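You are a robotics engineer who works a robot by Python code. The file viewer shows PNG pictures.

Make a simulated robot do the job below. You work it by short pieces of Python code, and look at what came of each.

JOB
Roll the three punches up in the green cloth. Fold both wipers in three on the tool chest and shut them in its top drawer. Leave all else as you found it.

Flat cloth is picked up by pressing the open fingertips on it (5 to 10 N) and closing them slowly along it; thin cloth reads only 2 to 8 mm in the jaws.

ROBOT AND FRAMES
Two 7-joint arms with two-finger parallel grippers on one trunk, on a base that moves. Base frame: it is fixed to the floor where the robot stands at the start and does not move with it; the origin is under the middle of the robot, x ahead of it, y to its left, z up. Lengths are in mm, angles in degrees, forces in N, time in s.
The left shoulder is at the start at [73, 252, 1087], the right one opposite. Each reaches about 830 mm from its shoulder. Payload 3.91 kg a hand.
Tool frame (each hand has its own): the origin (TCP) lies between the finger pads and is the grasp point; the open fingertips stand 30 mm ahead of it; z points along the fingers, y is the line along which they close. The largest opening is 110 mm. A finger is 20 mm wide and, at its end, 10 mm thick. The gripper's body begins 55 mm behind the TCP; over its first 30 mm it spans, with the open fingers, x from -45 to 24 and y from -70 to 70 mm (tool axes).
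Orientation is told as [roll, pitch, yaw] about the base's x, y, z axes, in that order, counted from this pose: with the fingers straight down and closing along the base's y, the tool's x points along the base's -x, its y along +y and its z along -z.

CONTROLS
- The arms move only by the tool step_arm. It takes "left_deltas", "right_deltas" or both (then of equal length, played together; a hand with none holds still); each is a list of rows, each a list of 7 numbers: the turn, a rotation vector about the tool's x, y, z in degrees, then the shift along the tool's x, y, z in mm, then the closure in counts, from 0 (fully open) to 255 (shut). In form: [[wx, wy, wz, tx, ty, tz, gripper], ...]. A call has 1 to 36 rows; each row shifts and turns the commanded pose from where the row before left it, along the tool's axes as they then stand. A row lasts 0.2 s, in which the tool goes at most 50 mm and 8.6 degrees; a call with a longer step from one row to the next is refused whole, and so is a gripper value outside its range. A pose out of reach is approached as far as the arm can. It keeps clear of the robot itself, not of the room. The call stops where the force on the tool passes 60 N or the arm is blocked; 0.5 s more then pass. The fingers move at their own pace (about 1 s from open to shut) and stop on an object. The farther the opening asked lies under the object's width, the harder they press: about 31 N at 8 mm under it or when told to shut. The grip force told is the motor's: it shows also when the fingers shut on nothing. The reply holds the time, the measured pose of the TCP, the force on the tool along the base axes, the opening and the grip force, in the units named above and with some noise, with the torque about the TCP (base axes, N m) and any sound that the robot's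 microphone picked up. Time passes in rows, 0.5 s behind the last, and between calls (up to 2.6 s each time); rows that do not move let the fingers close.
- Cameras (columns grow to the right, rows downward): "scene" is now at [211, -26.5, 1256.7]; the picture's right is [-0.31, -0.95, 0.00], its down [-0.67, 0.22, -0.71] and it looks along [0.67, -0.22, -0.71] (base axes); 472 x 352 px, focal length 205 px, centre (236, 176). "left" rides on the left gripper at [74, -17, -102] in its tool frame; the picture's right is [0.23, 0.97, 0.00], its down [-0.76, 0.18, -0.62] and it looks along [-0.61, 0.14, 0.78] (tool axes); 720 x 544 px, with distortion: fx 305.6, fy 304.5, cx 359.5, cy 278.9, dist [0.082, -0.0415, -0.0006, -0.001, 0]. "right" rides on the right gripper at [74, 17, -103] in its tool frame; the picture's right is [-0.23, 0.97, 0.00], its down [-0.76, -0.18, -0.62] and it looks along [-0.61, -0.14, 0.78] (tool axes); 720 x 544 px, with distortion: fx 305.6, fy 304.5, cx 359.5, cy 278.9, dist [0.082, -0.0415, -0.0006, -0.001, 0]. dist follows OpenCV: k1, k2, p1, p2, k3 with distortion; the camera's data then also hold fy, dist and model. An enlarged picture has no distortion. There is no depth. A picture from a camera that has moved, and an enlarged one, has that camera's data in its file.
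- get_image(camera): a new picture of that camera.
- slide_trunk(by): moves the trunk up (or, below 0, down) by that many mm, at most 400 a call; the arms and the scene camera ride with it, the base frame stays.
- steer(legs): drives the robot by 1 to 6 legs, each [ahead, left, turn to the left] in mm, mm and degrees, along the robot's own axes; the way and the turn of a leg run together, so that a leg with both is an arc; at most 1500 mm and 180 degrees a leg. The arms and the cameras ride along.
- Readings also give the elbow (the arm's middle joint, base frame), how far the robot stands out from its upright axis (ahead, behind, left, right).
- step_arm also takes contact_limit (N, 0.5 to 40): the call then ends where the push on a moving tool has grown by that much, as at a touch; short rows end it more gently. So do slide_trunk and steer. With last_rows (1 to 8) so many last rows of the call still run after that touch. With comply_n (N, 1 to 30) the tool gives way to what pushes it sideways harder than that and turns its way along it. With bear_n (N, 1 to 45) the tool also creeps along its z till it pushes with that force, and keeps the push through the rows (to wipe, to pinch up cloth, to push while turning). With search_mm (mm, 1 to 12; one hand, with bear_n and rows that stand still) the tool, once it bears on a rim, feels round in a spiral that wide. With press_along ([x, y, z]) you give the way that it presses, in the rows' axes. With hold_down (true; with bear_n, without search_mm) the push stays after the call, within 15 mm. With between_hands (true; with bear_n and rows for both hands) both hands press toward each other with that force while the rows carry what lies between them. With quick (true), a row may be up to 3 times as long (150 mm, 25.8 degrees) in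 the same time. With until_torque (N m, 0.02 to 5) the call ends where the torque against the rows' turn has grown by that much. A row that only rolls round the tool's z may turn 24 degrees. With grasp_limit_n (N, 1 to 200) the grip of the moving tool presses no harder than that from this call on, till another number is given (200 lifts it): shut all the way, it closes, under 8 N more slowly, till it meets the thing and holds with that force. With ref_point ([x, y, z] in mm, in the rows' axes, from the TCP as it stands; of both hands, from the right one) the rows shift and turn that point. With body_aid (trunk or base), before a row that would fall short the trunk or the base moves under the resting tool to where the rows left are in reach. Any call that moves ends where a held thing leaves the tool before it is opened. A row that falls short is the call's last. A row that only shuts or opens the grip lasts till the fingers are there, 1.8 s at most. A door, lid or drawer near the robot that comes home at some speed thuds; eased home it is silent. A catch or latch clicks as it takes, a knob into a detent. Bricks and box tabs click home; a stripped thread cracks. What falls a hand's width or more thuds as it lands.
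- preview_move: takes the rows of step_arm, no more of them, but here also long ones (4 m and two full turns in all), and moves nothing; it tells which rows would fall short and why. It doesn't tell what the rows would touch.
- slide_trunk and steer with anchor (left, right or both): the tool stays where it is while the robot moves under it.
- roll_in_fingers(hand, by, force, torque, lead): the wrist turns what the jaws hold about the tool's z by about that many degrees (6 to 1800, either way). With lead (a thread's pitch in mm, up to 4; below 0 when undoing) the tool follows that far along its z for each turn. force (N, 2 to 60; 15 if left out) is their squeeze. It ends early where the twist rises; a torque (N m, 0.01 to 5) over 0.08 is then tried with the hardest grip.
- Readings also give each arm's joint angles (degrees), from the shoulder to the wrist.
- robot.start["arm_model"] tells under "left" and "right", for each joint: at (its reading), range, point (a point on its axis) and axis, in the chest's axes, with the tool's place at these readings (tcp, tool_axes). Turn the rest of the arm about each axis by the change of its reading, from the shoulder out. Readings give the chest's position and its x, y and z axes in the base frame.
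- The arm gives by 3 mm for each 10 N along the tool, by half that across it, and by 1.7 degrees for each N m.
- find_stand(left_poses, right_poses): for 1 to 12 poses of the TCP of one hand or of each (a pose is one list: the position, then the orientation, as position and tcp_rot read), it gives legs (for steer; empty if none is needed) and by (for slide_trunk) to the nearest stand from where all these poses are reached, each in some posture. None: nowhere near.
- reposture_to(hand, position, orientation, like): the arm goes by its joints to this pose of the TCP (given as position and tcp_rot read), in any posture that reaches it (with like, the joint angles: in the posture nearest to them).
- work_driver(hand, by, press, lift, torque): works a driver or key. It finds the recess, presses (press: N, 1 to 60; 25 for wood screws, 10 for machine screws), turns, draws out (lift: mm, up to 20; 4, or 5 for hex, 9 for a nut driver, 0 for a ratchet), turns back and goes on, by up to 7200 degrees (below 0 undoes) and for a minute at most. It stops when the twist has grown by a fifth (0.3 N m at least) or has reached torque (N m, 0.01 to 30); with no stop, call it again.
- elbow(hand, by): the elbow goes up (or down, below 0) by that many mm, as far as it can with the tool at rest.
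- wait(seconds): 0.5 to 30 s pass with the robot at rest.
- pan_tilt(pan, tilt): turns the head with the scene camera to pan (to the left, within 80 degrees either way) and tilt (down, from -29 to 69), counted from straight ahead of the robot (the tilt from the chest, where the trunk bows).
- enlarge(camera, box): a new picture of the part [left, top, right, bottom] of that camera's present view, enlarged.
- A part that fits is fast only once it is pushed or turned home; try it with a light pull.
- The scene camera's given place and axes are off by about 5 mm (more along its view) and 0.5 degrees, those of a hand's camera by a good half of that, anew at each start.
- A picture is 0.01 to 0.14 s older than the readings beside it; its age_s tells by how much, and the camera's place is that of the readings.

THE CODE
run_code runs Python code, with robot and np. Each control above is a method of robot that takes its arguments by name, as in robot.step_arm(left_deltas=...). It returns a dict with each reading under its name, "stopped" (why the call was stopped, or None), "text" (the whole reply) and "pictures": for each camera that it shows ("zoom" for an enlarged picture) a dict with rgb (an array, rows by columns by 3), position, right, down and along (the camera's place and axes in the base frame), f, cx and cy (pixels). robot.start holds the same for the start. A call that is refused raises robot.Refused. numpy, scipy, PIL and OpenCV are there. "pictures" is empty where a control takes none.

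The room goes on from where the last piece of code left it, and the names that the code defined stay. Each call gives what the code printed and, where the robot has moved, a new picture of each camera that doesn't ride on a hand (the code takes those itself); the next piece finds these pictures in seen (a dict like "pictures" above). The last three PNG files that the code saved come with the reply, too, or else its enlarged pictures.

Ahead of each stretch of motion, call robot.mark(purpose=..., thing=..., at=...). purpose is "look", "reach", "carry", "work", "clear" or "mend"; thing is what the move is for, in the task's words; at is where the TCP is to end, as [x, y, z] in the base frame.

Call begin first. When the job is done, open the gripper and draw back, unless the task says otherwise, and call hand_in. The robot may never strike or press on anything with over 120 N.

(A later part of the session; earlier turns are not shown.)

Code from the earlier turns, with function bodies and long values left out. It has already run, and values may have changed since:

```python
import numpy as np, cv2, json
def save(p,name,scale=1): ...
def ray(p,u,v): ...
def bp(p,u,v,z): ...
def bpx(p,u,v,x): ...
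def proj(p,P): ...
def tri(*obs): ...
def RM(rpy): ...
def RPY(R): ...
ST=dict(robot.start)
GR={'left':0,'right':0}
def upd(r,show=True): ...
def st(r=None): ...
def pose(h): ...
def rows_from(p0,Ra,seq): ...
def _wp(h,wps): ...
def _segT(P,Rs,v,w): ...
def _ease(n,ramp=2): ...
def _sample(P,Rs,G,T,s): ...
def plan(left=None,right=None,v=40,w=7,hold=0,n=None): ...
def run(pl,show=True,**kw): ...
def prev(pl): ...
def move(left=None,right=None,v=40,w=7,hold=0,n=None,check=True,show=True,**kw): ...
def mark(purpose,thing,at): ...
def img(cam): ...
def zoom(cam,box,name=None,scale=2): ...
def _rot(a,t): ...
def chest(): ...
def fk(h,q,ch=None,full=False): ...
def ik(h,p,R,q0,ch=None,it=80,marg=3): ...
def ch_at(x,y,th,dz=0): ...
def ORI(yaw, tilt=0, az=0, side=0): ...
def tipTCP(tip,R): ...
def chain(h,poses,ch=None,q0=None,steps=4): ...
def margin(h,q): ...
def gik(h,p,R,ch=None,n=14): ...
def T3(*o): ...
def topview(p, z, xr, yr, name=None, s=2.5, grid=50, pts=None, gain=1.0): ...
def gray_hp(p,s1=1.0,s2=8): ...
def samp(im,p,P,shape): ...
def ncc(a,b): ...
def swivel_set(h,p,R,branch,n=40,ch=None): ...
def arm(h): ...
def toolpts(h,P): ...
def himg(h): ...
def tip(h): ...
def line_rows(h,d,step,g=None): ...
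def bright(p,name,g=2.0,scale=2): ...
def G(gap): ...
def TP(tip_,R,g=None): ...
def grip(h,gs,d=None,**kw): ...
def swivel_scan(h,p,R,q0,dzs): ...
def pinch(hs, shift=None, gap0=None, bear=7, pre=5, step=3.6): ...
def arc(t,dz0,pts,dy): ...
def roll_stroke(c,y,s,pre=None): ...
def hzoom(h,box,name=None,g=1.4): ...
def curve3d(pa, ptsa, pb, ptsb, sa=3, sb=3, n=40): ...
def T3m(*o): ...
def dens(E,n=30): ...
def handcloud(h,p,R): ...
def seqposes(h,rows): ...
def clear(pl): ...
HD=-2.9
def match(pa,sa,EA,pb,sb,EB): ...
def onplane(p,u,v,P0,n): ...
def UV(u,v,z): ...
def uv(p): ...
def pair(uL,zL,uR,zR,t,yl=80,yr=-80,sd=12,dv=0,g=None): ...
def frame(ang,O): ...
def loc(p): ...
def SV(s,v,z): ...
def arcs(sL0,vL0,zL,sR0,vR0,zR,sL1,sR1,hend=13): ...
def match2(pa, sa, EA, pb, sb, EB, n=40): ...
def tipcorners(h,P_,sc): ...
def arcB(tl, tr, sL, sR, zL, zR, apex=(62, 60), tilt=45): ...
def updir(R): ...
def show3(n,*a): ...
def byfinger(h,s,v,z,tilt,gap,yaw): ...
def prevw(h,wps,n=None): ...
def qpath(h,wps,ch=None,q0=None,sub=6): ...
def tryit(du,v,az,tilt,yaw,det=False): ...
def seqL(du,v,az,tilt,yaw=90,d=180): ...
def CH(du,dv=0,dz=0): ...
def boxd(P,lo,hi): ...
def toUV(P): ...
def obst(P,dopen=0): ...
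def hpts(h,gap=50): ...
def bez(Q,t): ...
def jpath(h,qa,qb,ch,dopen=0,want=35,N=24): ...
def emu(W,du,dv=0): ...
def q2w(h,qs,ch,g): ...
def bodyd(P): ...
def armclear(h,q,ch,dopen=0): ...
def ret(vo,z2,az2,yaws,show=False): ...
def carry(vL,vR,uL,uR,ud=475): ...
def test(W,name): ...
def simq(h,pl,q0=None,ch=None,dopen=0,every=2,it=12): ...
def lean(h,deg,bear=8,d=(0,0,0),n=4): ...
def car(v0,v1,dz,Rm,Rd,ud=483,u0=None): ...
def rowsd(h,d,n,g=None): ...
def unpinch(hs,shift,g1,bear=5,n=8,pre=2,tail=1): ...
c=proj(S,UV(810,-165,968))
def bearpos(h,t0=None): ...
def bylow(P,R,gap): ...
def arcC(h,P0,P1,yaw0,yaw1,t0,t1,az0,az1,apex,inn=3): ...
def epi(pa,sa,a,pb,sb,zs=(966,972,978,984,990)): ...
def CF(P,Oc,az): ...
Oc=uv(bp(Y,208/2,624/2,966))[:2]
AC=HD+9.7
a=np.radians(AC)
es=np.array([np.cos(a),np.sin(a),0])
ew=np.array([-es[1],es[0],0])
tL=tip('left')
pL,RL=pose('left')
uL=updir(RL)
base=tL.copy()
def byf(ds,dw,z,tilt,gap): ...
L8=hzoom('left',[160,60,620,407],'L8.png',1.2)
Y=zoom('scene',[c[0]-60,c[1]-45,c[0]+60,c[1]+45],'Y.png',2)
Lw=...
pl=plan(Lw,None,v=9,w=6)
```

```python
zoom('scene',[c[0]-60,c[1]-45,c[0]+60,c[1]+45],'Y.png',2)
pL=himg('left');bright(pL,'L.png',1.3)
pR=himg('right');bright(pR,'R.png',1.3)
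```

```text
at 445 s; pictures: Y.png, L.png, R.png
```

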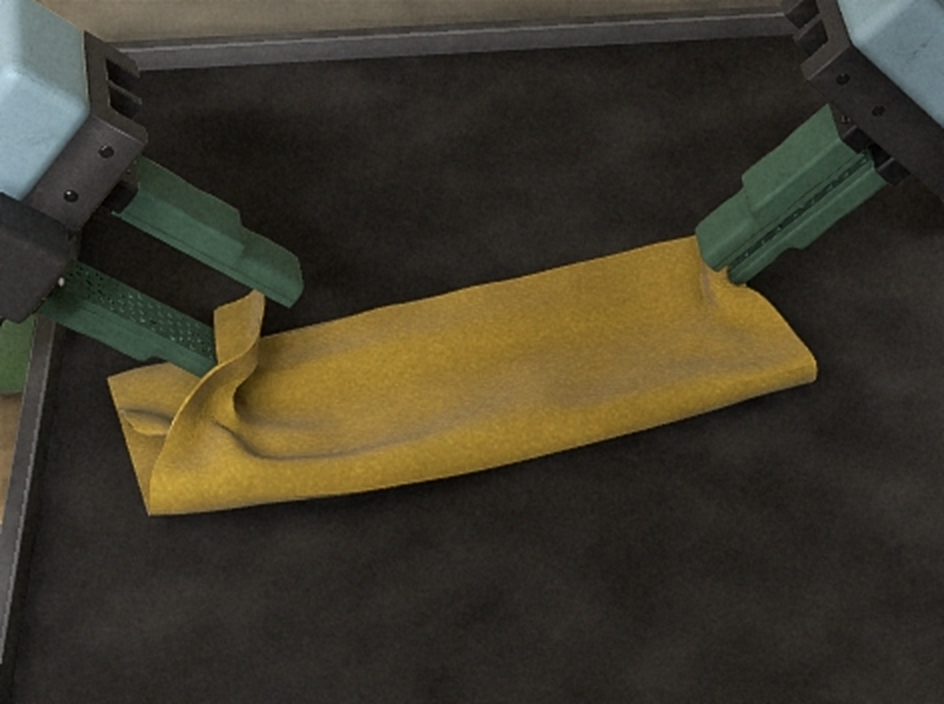

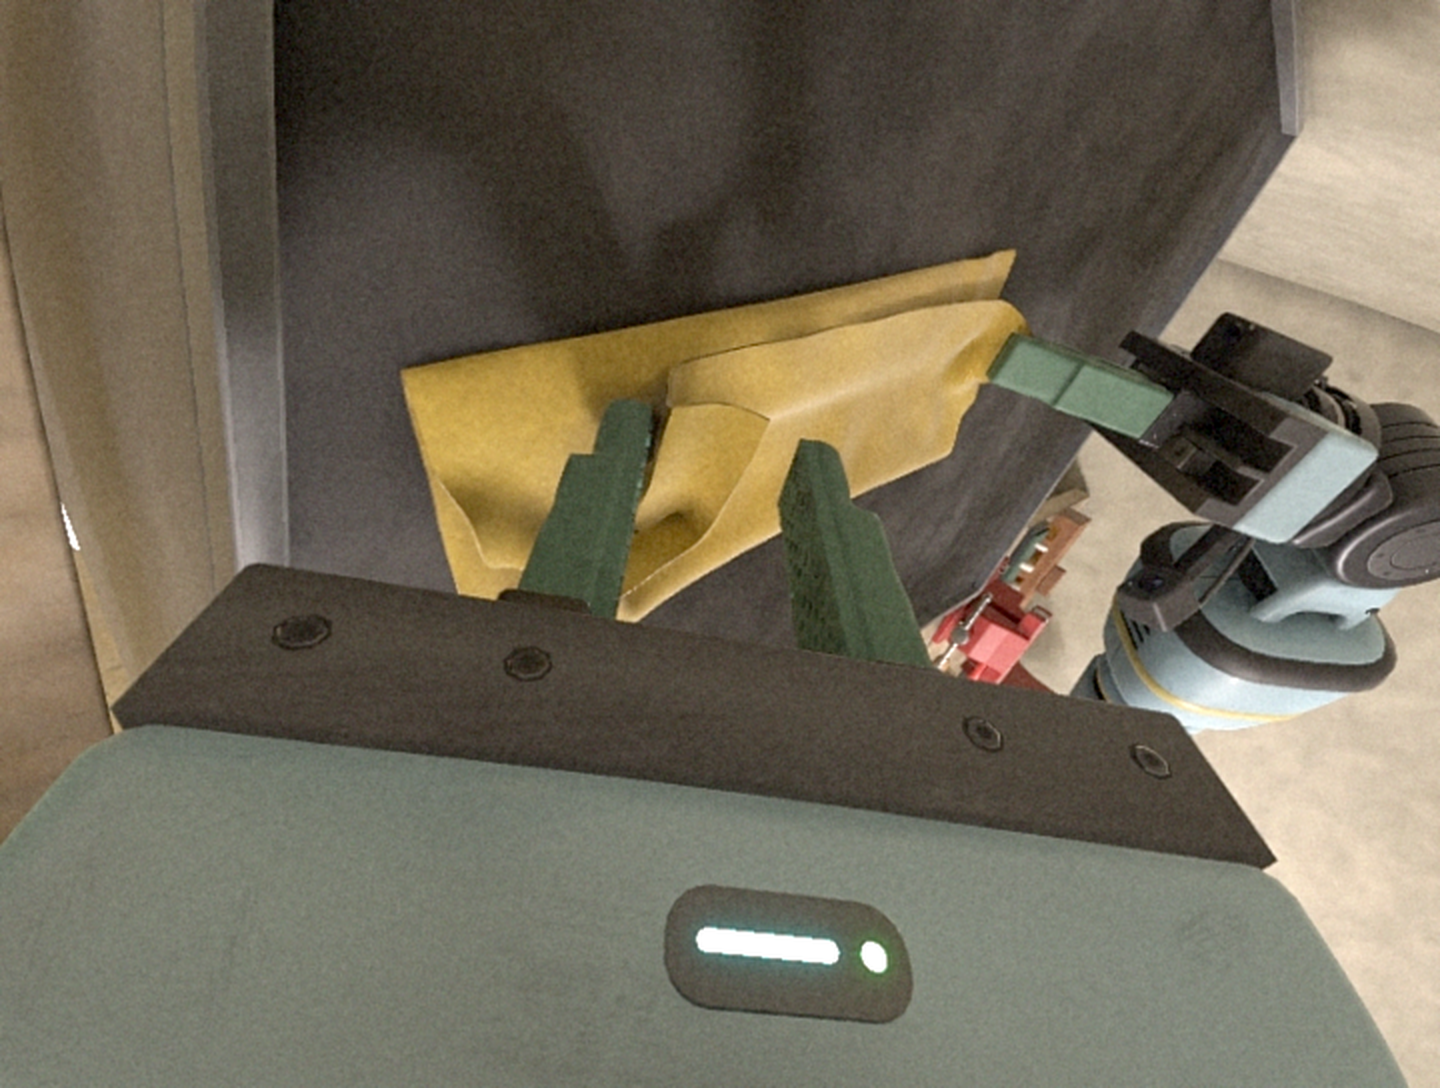

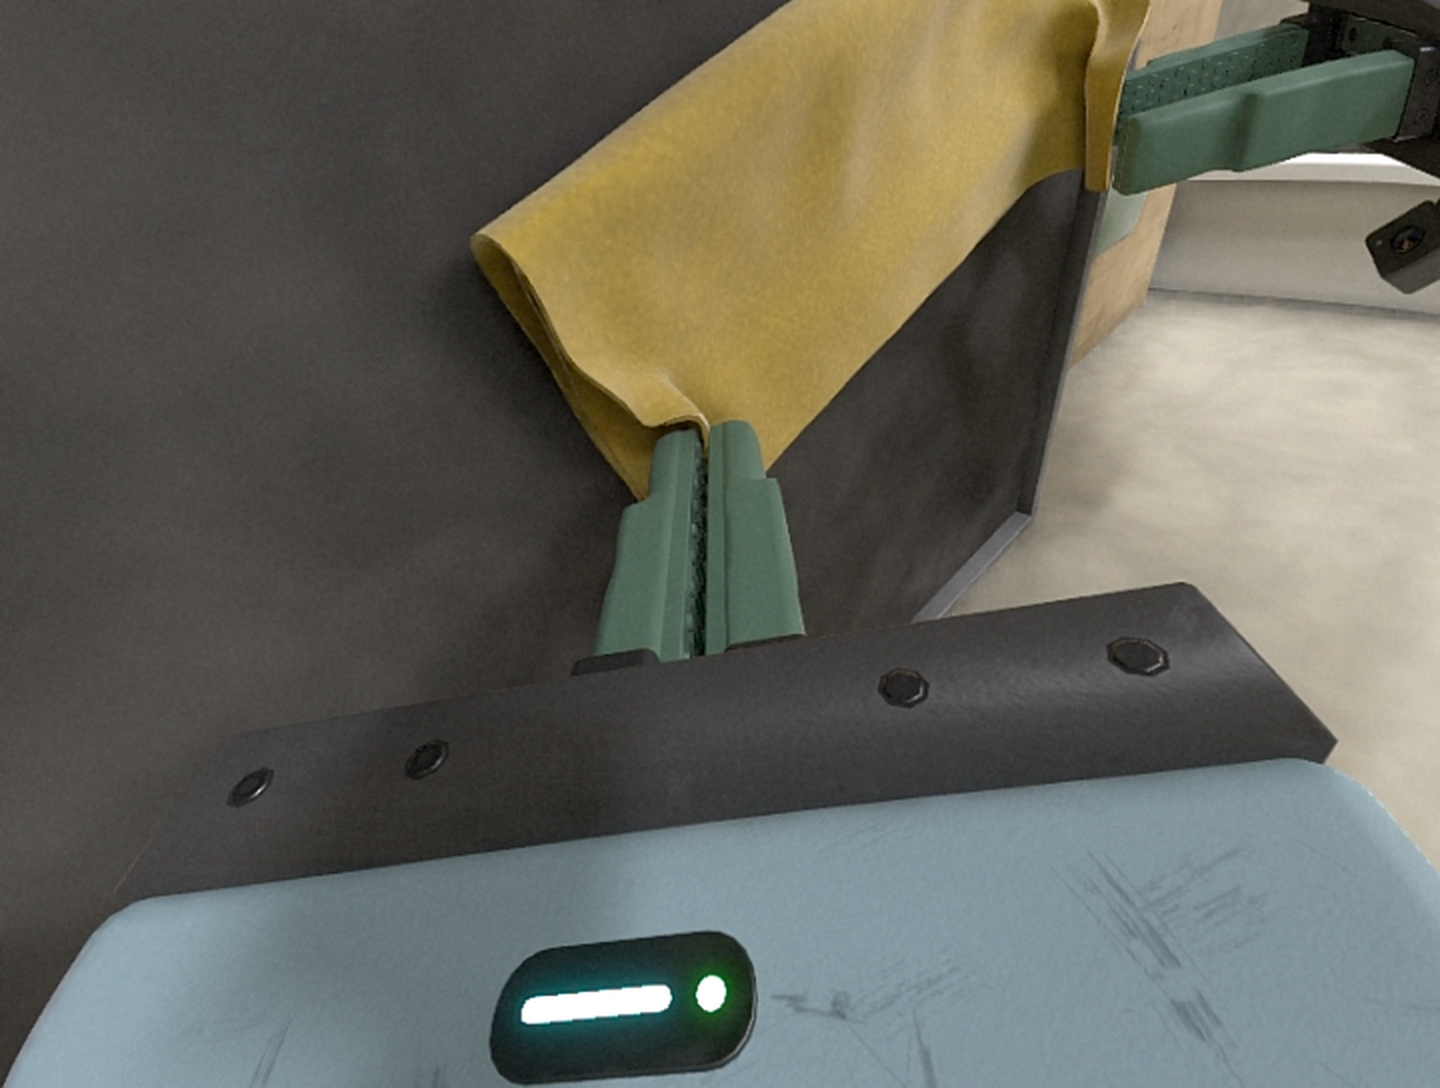

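```python
mark('work','yellow wiper',Lw[-1][0]); r=move(Lw,None,v=9,w=6)
zoom('scene',[c[0]-60,c[1]-45,c[0]+60,c[1]+45],'Y.png',2)
pL=himg('left');bright(pL,'L.png',1.3)
pR=himg('right');bright(pR,'R.png',1.3)
```

```text
t=448.4 stop=None
 L p=[793.6, -71.5, 1021.5] r=[0.0, 0.4, -173.3] F=[-0.2, 0.7, -0.2] gap=12.2 gf=0.0
 R p=[820.6, -324.3, 1000.4] r=[45.1, -3.5, -0.7] F=[0.2, -0.1, -0.1] gap=1.8 gf=18.3
at 448 s; pictures: scene, Y.png, L.png, R.png
```

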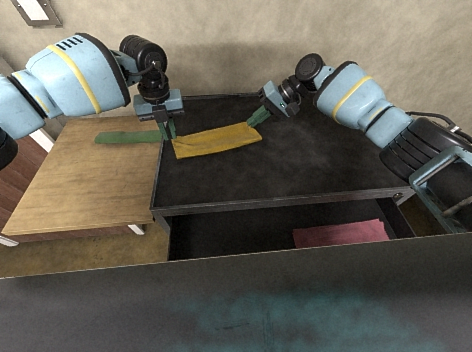

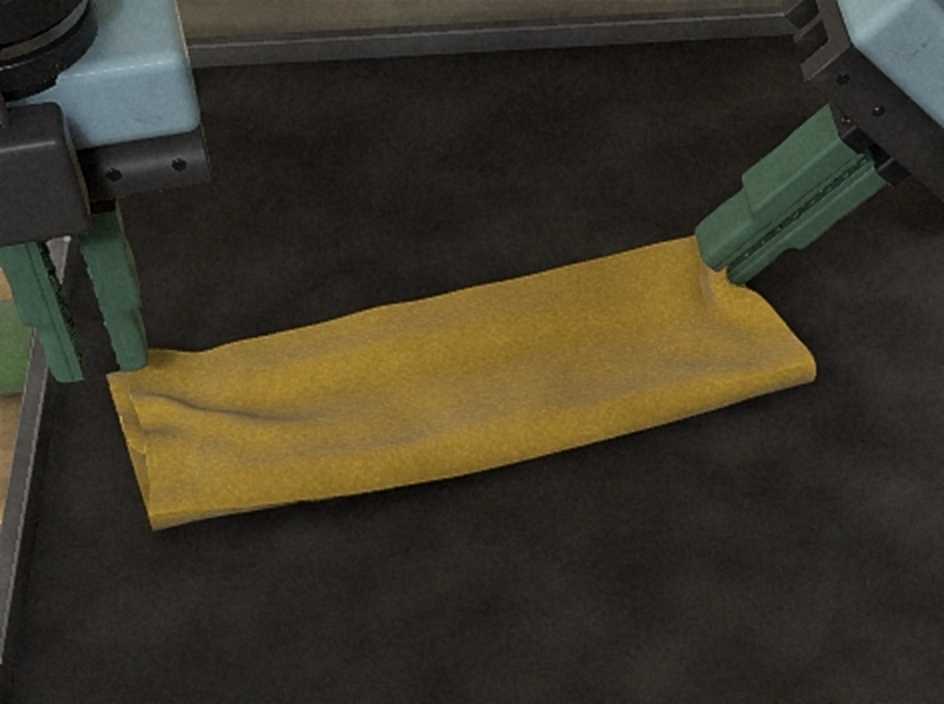

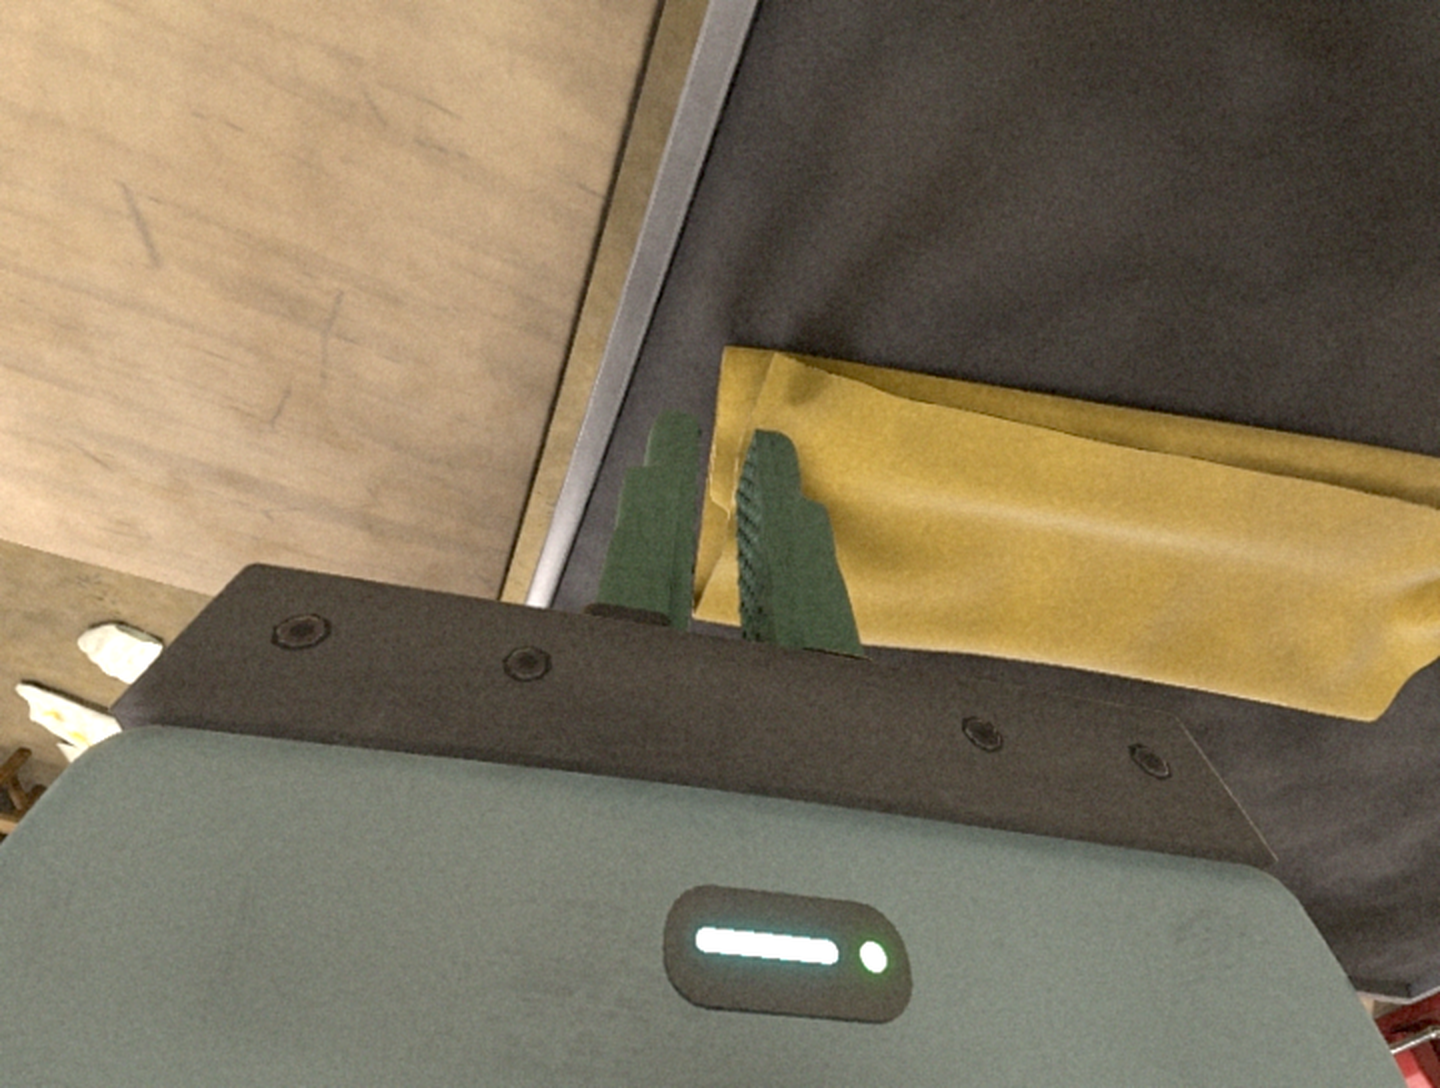

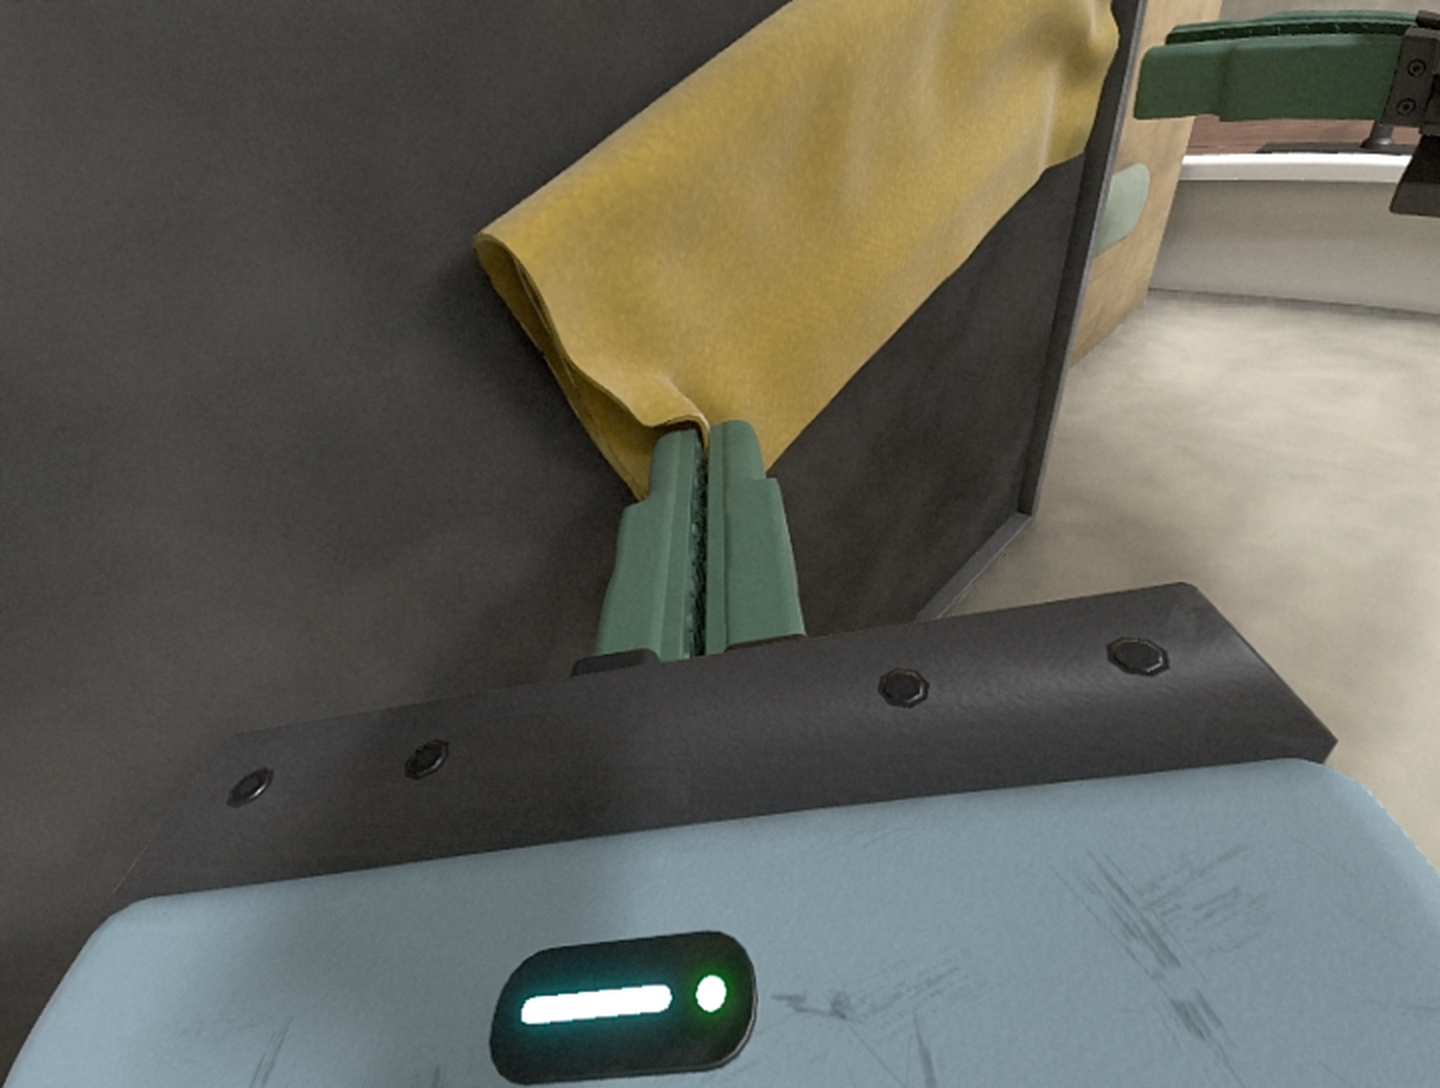

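```python
a=hzoom('right',[280,150,440,290],'R.png',1.3)
b=zoom('scene',[c[0]+15,c[1]-28,c[0]+55,c[1]+5],'Y.png',2)
d=hzoom('left',[330,150,490,330],'L.png',1.3)
p,R=pose('right');print(R, AC, es, ew)
```

```text
[[-1.   -0.03  0.05]
 [ 0.01  0.71  0.71]
 [-0.06  0.71 -0.7 ]] 6.799999999999999 [0.99 0.12 0.  ] [-0.12  0.99  0.  ]
at 448 s; pictures: R.png, Y.png, L.png
```

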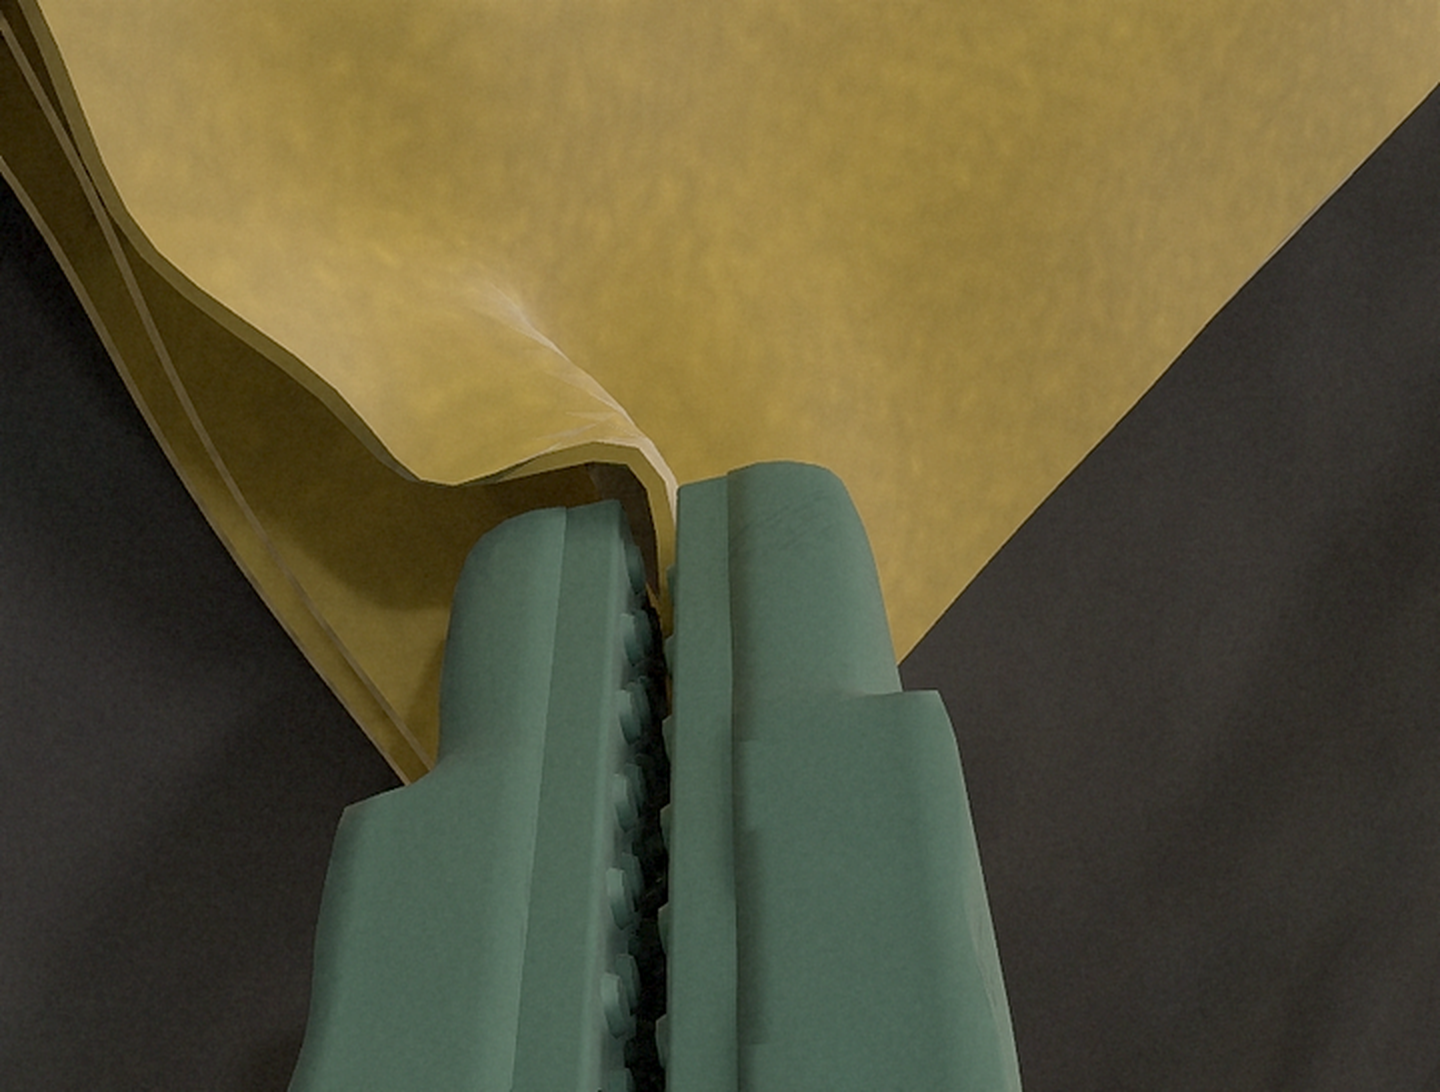

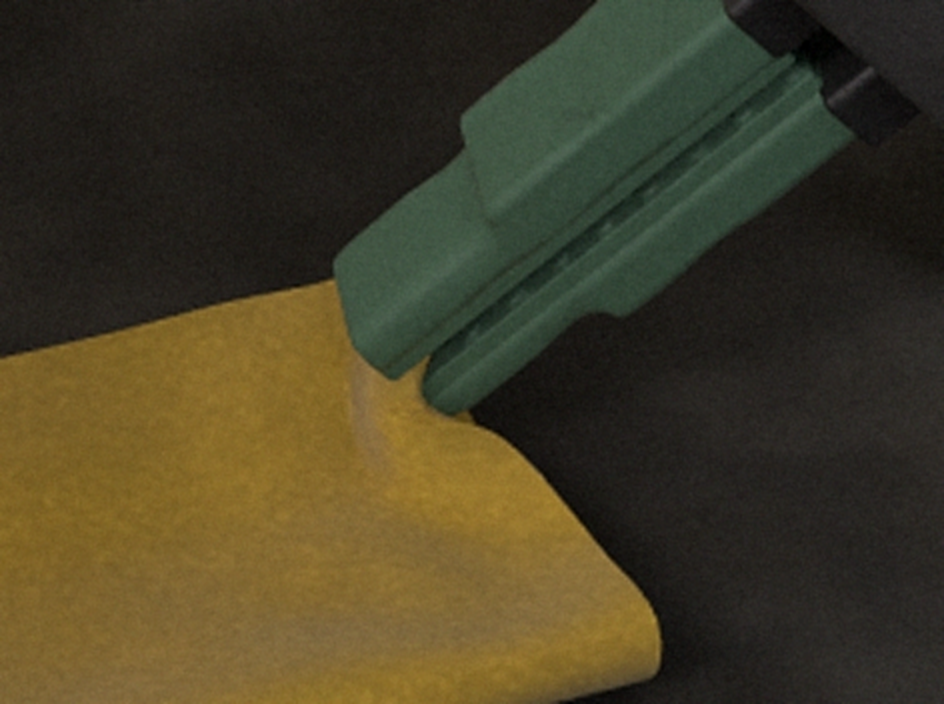

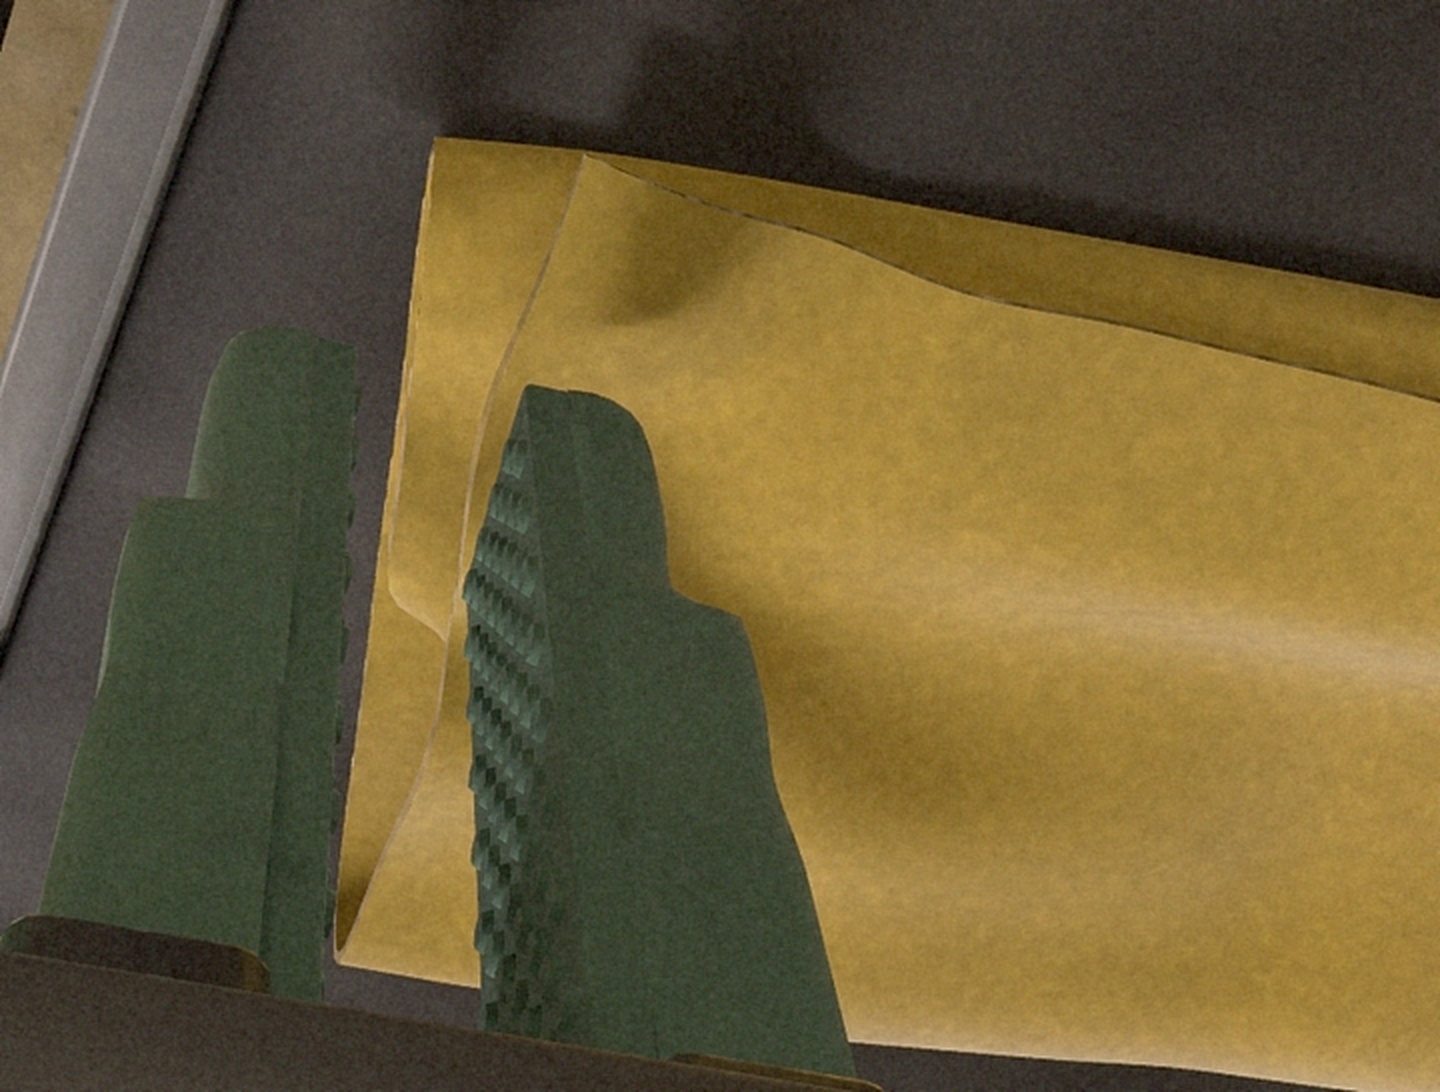

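```python
arm('left');arm('right')
print(robot.start['arm_model']['left']['range'])
print(ST["left joints allow a turn about the tool's z of"],ST["right joints allow a turn about the tool's z of"])
pz=zoom('scene',[c[0]-60,c[1]-45,c[0]+60,c[1]+45],'Y.png',2)
def PU(p,px,z=968,s=2): return uv(bp(p,px[0]/s,px[1]/s,z)).round(0)
for n,px in dict(nearL=(153,528),farL=(108,375),flapL=(135,398),nearM=(520,465),farM=(420,300),nearR=(815,375),farR=(700,237)).items(): print(n,PU(pz,px))
pL=himg('left')
for n,px in dict(nearL=(694,617),farL=(724,347),flapL=(776,353),nearM=(1050,665),farM=(1100,405),hemM=(1100,440),nearR=(1378,720)).items(): print('L',n,PU(pL,px))
```

```text
left [99.4, 20.7, -90.8, 66.7, -91.9, 87.2, 56.1] elbow [570.0, 142.0, 1225.9] wrist [ 792.74  -70.96 1211.16] chest [210.0, -179.7, 1245.6]
right [81.4, 21.0, -63.5, 50.0, 105.5, -73.4, 14.2] elbow [514.1, -544.0, 1141.1] wrist [ 810.61 -458.8  1133.86] chest [210.0, -179.7, 1245.6]
[[-66.0, 170.0], [-23.0, 147.0], [-147.0, 147.0], [2.0, 144.0], [-164.0, 164.0], [-115.0, 115.0], [-172.0, 172.0]]
[220.0, -110.0] [160.0, -180.0]
nearL [728. -44. 968.]
farL [810. -21. 968.]
flapL [796. -32. 968.]
nearM [ 747. -179.  968.]
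farM [ 842. -144.  968.]
nearR [ 784. -298.  968.]
farR [ 871. -263.  968.]
L nearL [724. -52. 968.]
L farL [816. -25. 968.]
L flapL [820. -38. 968.]
L nearM [ 753. -183.  968.]
L farM [ 840. -124.  968.]
L hemM [ 832. -132.  968.]
L nearR [ 778. -323.  968.]
at 448 s; pictures: Y.png
```

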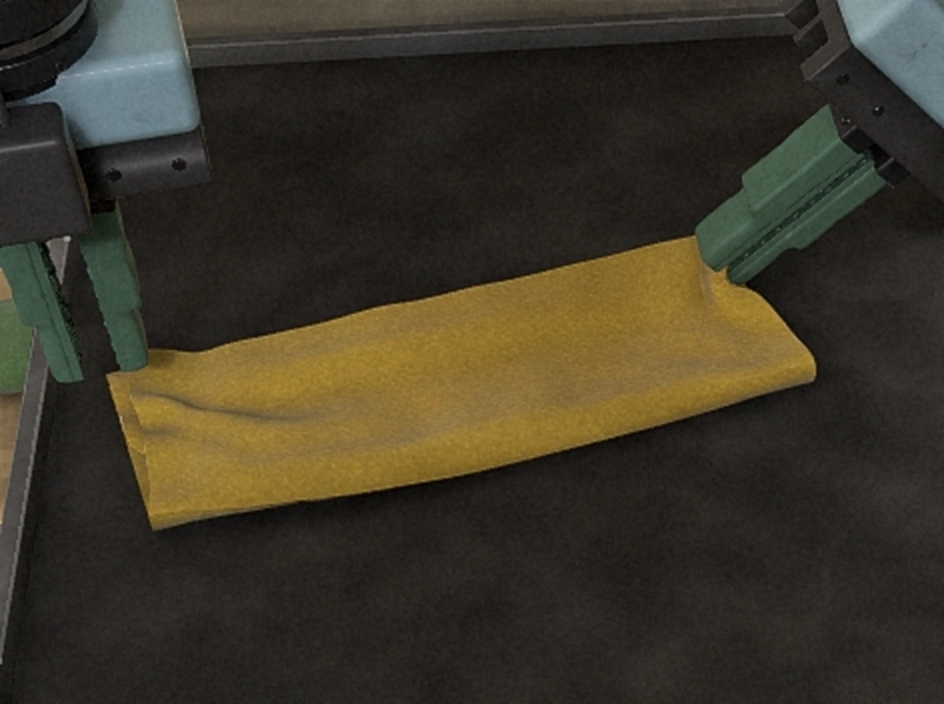

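```python
p,R=pose('right');P0=tip('right')-updir(R)*0.9
Rw=[bylow(P0,R,13),bylow(P0-14*ew+[0,0,1],R,15),bylow(P0-28*ew+[0,0,3],R,18),bylow(P0-42*ew+[0,0,14],R,24)]
pl=plan(None,Rw,v=8,w=6);print(len(pl['right_deltas']),prev(pl))
mark('clear','yellow wiper',Rw[-1][0]); r=move(None,Rw,v=8,w=6)
pz=zoom('scene',[c[0]-60,c[1]-45,c[0]+60,c[1]+45],'Y.png',2)
pR=himg('right');bright(pR,'R.png',1.3)
```

```text
9 every row is in reach
t=450.6 stop=None
 L p=[793.6, -71.6, 1021.6] r=[0.0, 0.3, -173.3] F=[0.0, 0.8, -0.2] gap=12.2 gf=0.1
 R p=[825.7, -358.9, 1022.4] r=[45.1, -3.6, -0.7] F=[-0.1, 0.0, 0.0] gap=22.1 gf=0.1
at 451 s; pictures: scene, Y.png, R.png
```

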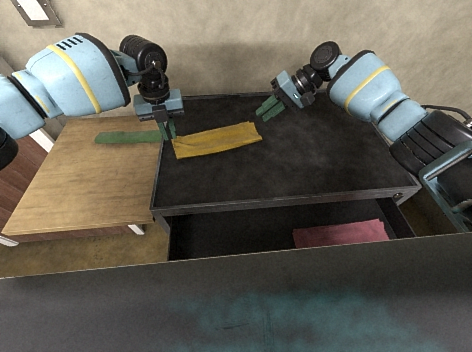

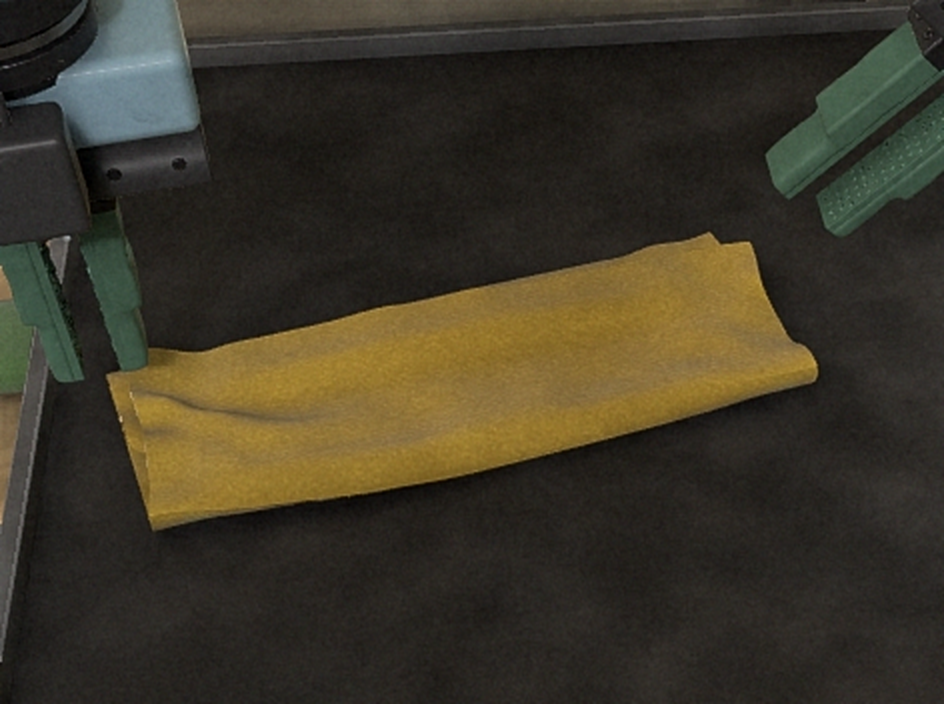

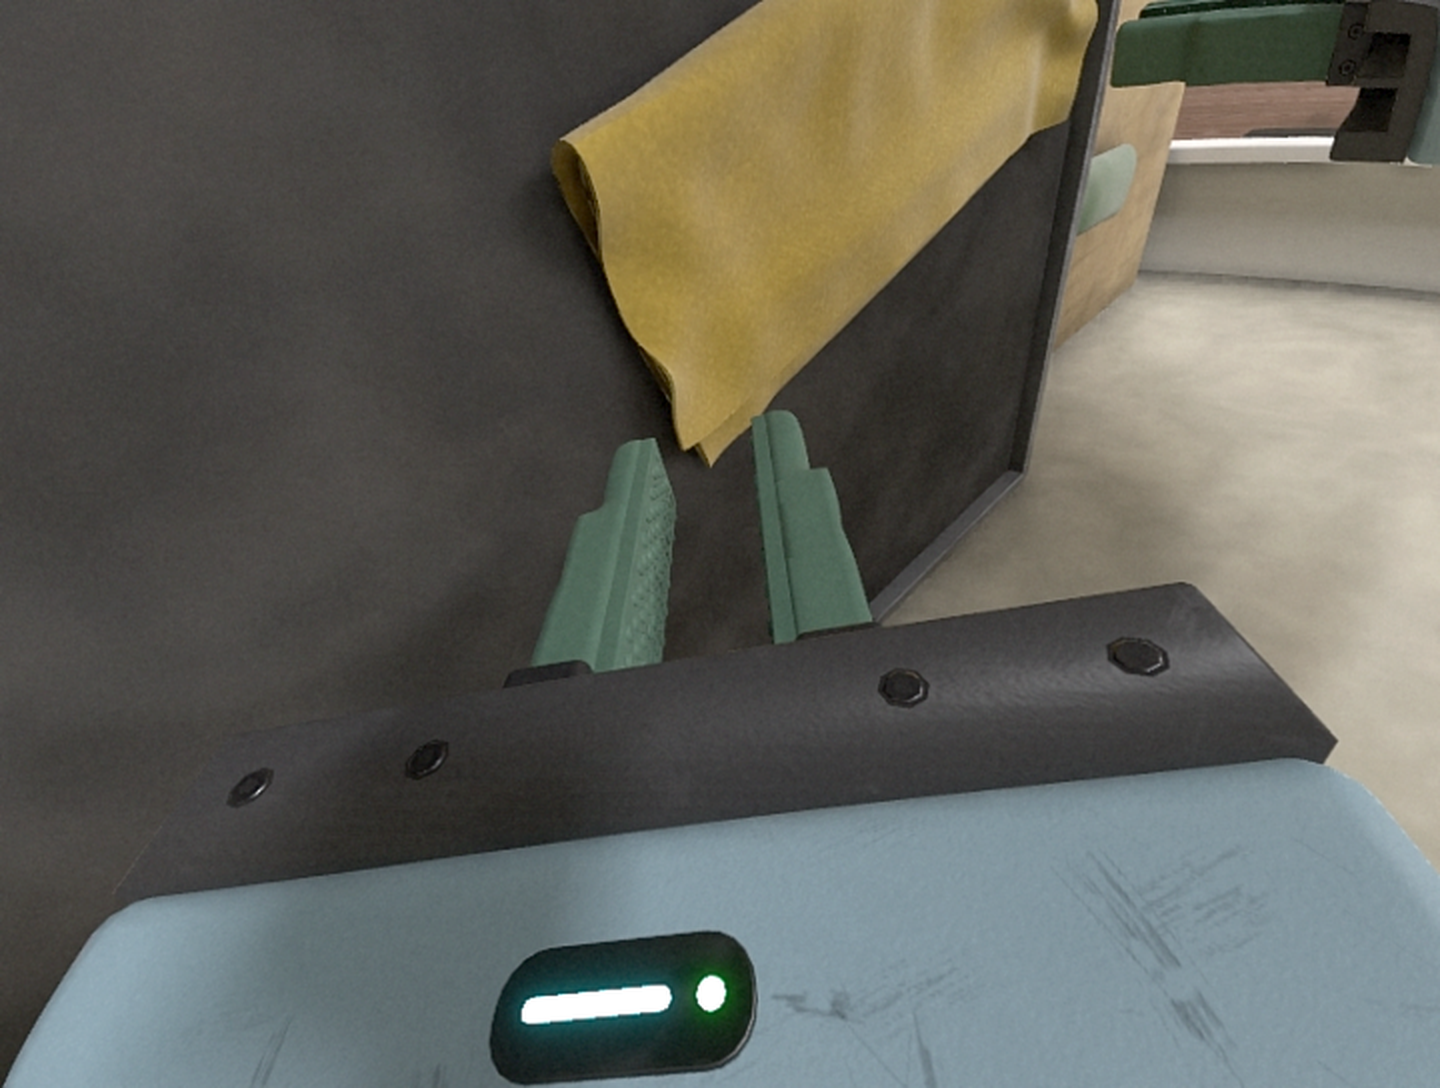

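```python
for n,px in dict(nearR=(815,375),farR=(710,234),flapR=(750,243),midR=(783,325)).items(): print(n,PU(pz,px))
AS=HD+13
sa=np.array([np.cos(np.radians(AS)),np.sin(np.radians(AS)),0]);sw=np.array([-sa[1],sa[0],0])
RLs=ORI(AS,0,AS,1.0);RRs=ORI(AS,0,AS,-1.2)
PLs=UV(782,-77,1003);PRs=UV(820,-253,1003)
Lw=[TP(UV(793,-42,1012),ORI(AS+135),G(25)),TP(UV(789,-55,1016),ORI(AS+90),G(41)),TP(UV(785,-68,1012),ORI(AS+45),G(41)),TP(PLs,RLs,G(41))]
Rw=[TP(UV(838,-305,1008),ORI(AS-5,34,AS+80),G(30)),TP(UV(833,-290,1014),ORI(AS-3,22,AS+80),G(41)),TP(UV(826,-270,1012),ORI(AS-1,10,AS+80),G(41)),TP(PRs,RRs,G(41))]
pl=plan(Lw,Rw,v=30,w=8);print(len(pl['left_deltas']),prev(pl));clear(pl)
simq('left',pl,dopen=181,every=4);simq('right',pl,dopen=181,every=4)
```

```text
nearR [ 784. -298.  968.]
farR [ 873. -268.  968.]
flapR [ 865. -284.  968.]
midR [ 814. -290.  968.]
25 every row is in reach
clear [198, 198, 198, 193, 189, 187, 181, 164, 148, 133, 120, 110, 99, 87, 76, 68, 61, 58, 59, 64, 55, 47, 41, 37, 35]
span [269, 269, 270, 269, 268, 267, 266, 262, 258, 252, 246, 241, 235, 230, 224, 218, 212, 207, 202, 197, 193, 188, 184, 181, 180]
   3 [103, 20, -95, 67, -87, 86, 34] 0 elb [ 563.  167. 1245.] wr [ 794.  -37. 1226.] 172
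   7 [105, 19, -97, 67, -85, 86, 4] 0 elb [ 564.  162. 1254.] wr [ 792.  -45. 1234.] 174
   11 [106, 18, -98, 67, -84, 85, -26] 0 elb [ 565.  157. 1258.] wr [ 789.  -54. 1236.] 177
   15 [106, 17, -98, 67, -84, 85, -56] 0 elb [ 566.  152. 1258.] wr [ 786.  -64. 1234.] 180
   19 [105, 16, -98, 67, -84, 85, -86] 0 elb [ 568.  146. 1256.] wr [ 784.  -72. 1230.] 182
   23 [105, 15, -98, 67, -85, 85, -113] 0 elb [ 569.  140. 1253.] wr [ 783.  -80. 1224.] 183
   3 [85, 22, -62, 48, 101, -82, 13] 0 elb [ 545. -523. 1164.] wr [ 843. -441. 1176.] 123
   7 [89, 21, -66, 49, 97, -84, 16] 0 elb [ 551. -516. 1180.] wr [ 843. -416. 1199.] 123
   11 [92, 19, -72, 51, 94, -85, 20] 0 elb [ 558. -503. 1196.] wr [ 838. -375. 1217.] 128
   15 [95, 16, -78, 52, 91, -86, 24] 0 elb [ 564. -484. 1210.] wr [ 832. -332. 1226.] 134
   19 [98, 11, -84, 51, 89, -88, 27] 0 elb [ 568. -460. 1222.] wr [ 825. -289. 1229.] 141
   23 [100, 7, -88, 49, 87, -90, 29] 0 elb [ 570. -434. 1228.] wr [ 820. -252. 1224.] 146
at 451 s; pictures: scene
```

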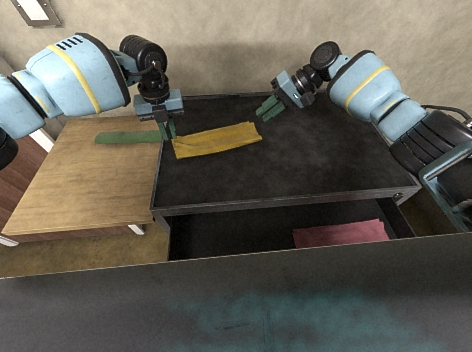

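```python
PLs=UV(781.5,-75,1003);PRs=UV(820,-254.5,1003)
Lw[-1]=TP(PLs,RLs,G(41));Rw[-1]=TP(PRs,RRs,G(41))
mark('reach','yellow wiper',Lw[-1][0]); r=move(Lw,Rw,v=30,w=8,hold=1)
pL=himg('left');bright(pL,'L.png',1.3)
pR=himg('right');bright(pR,'R.png',1.3)
pz=zoom('scene',[c[0]-60,c[1]-45,c[0]+60,c[1]+45],'Y.png',2)
arm('left');arm('right')
```

```text
t=456.2 stop=None
 L p=[777.1, -114.4, 1032.8] r=[1.0, 0.2, 10.1] F=[-0.2, 0.5, -0.2] gap=40.3 gf=0.1
 R p=[805.3, -294.4, 1032.9] r=[-1.2, 0.2, 10.4] F=[0.4, -0.3, 0.1] gap=41.1 gf=0.0
left [100.3, 15.9, -90.3, 67.0, -91.5, 89.6, -115.6] elbow [575.0, 114.0, 1231.0] wrist [ 778.41 -117.59 1222.46] chest [210.2, -179.7, 1245.5]
right [98.0, 6.8, -84.6, 49.3, 82.7, -91.8, 28.6] elbow [548.0, -461.0, 1220.0] wrist [ 805.31 -290.8  1222.49] chest [210.2, -179.7, 1245.5]
at 456 s; pictures: scene, L.png, R.png, Y.png
```

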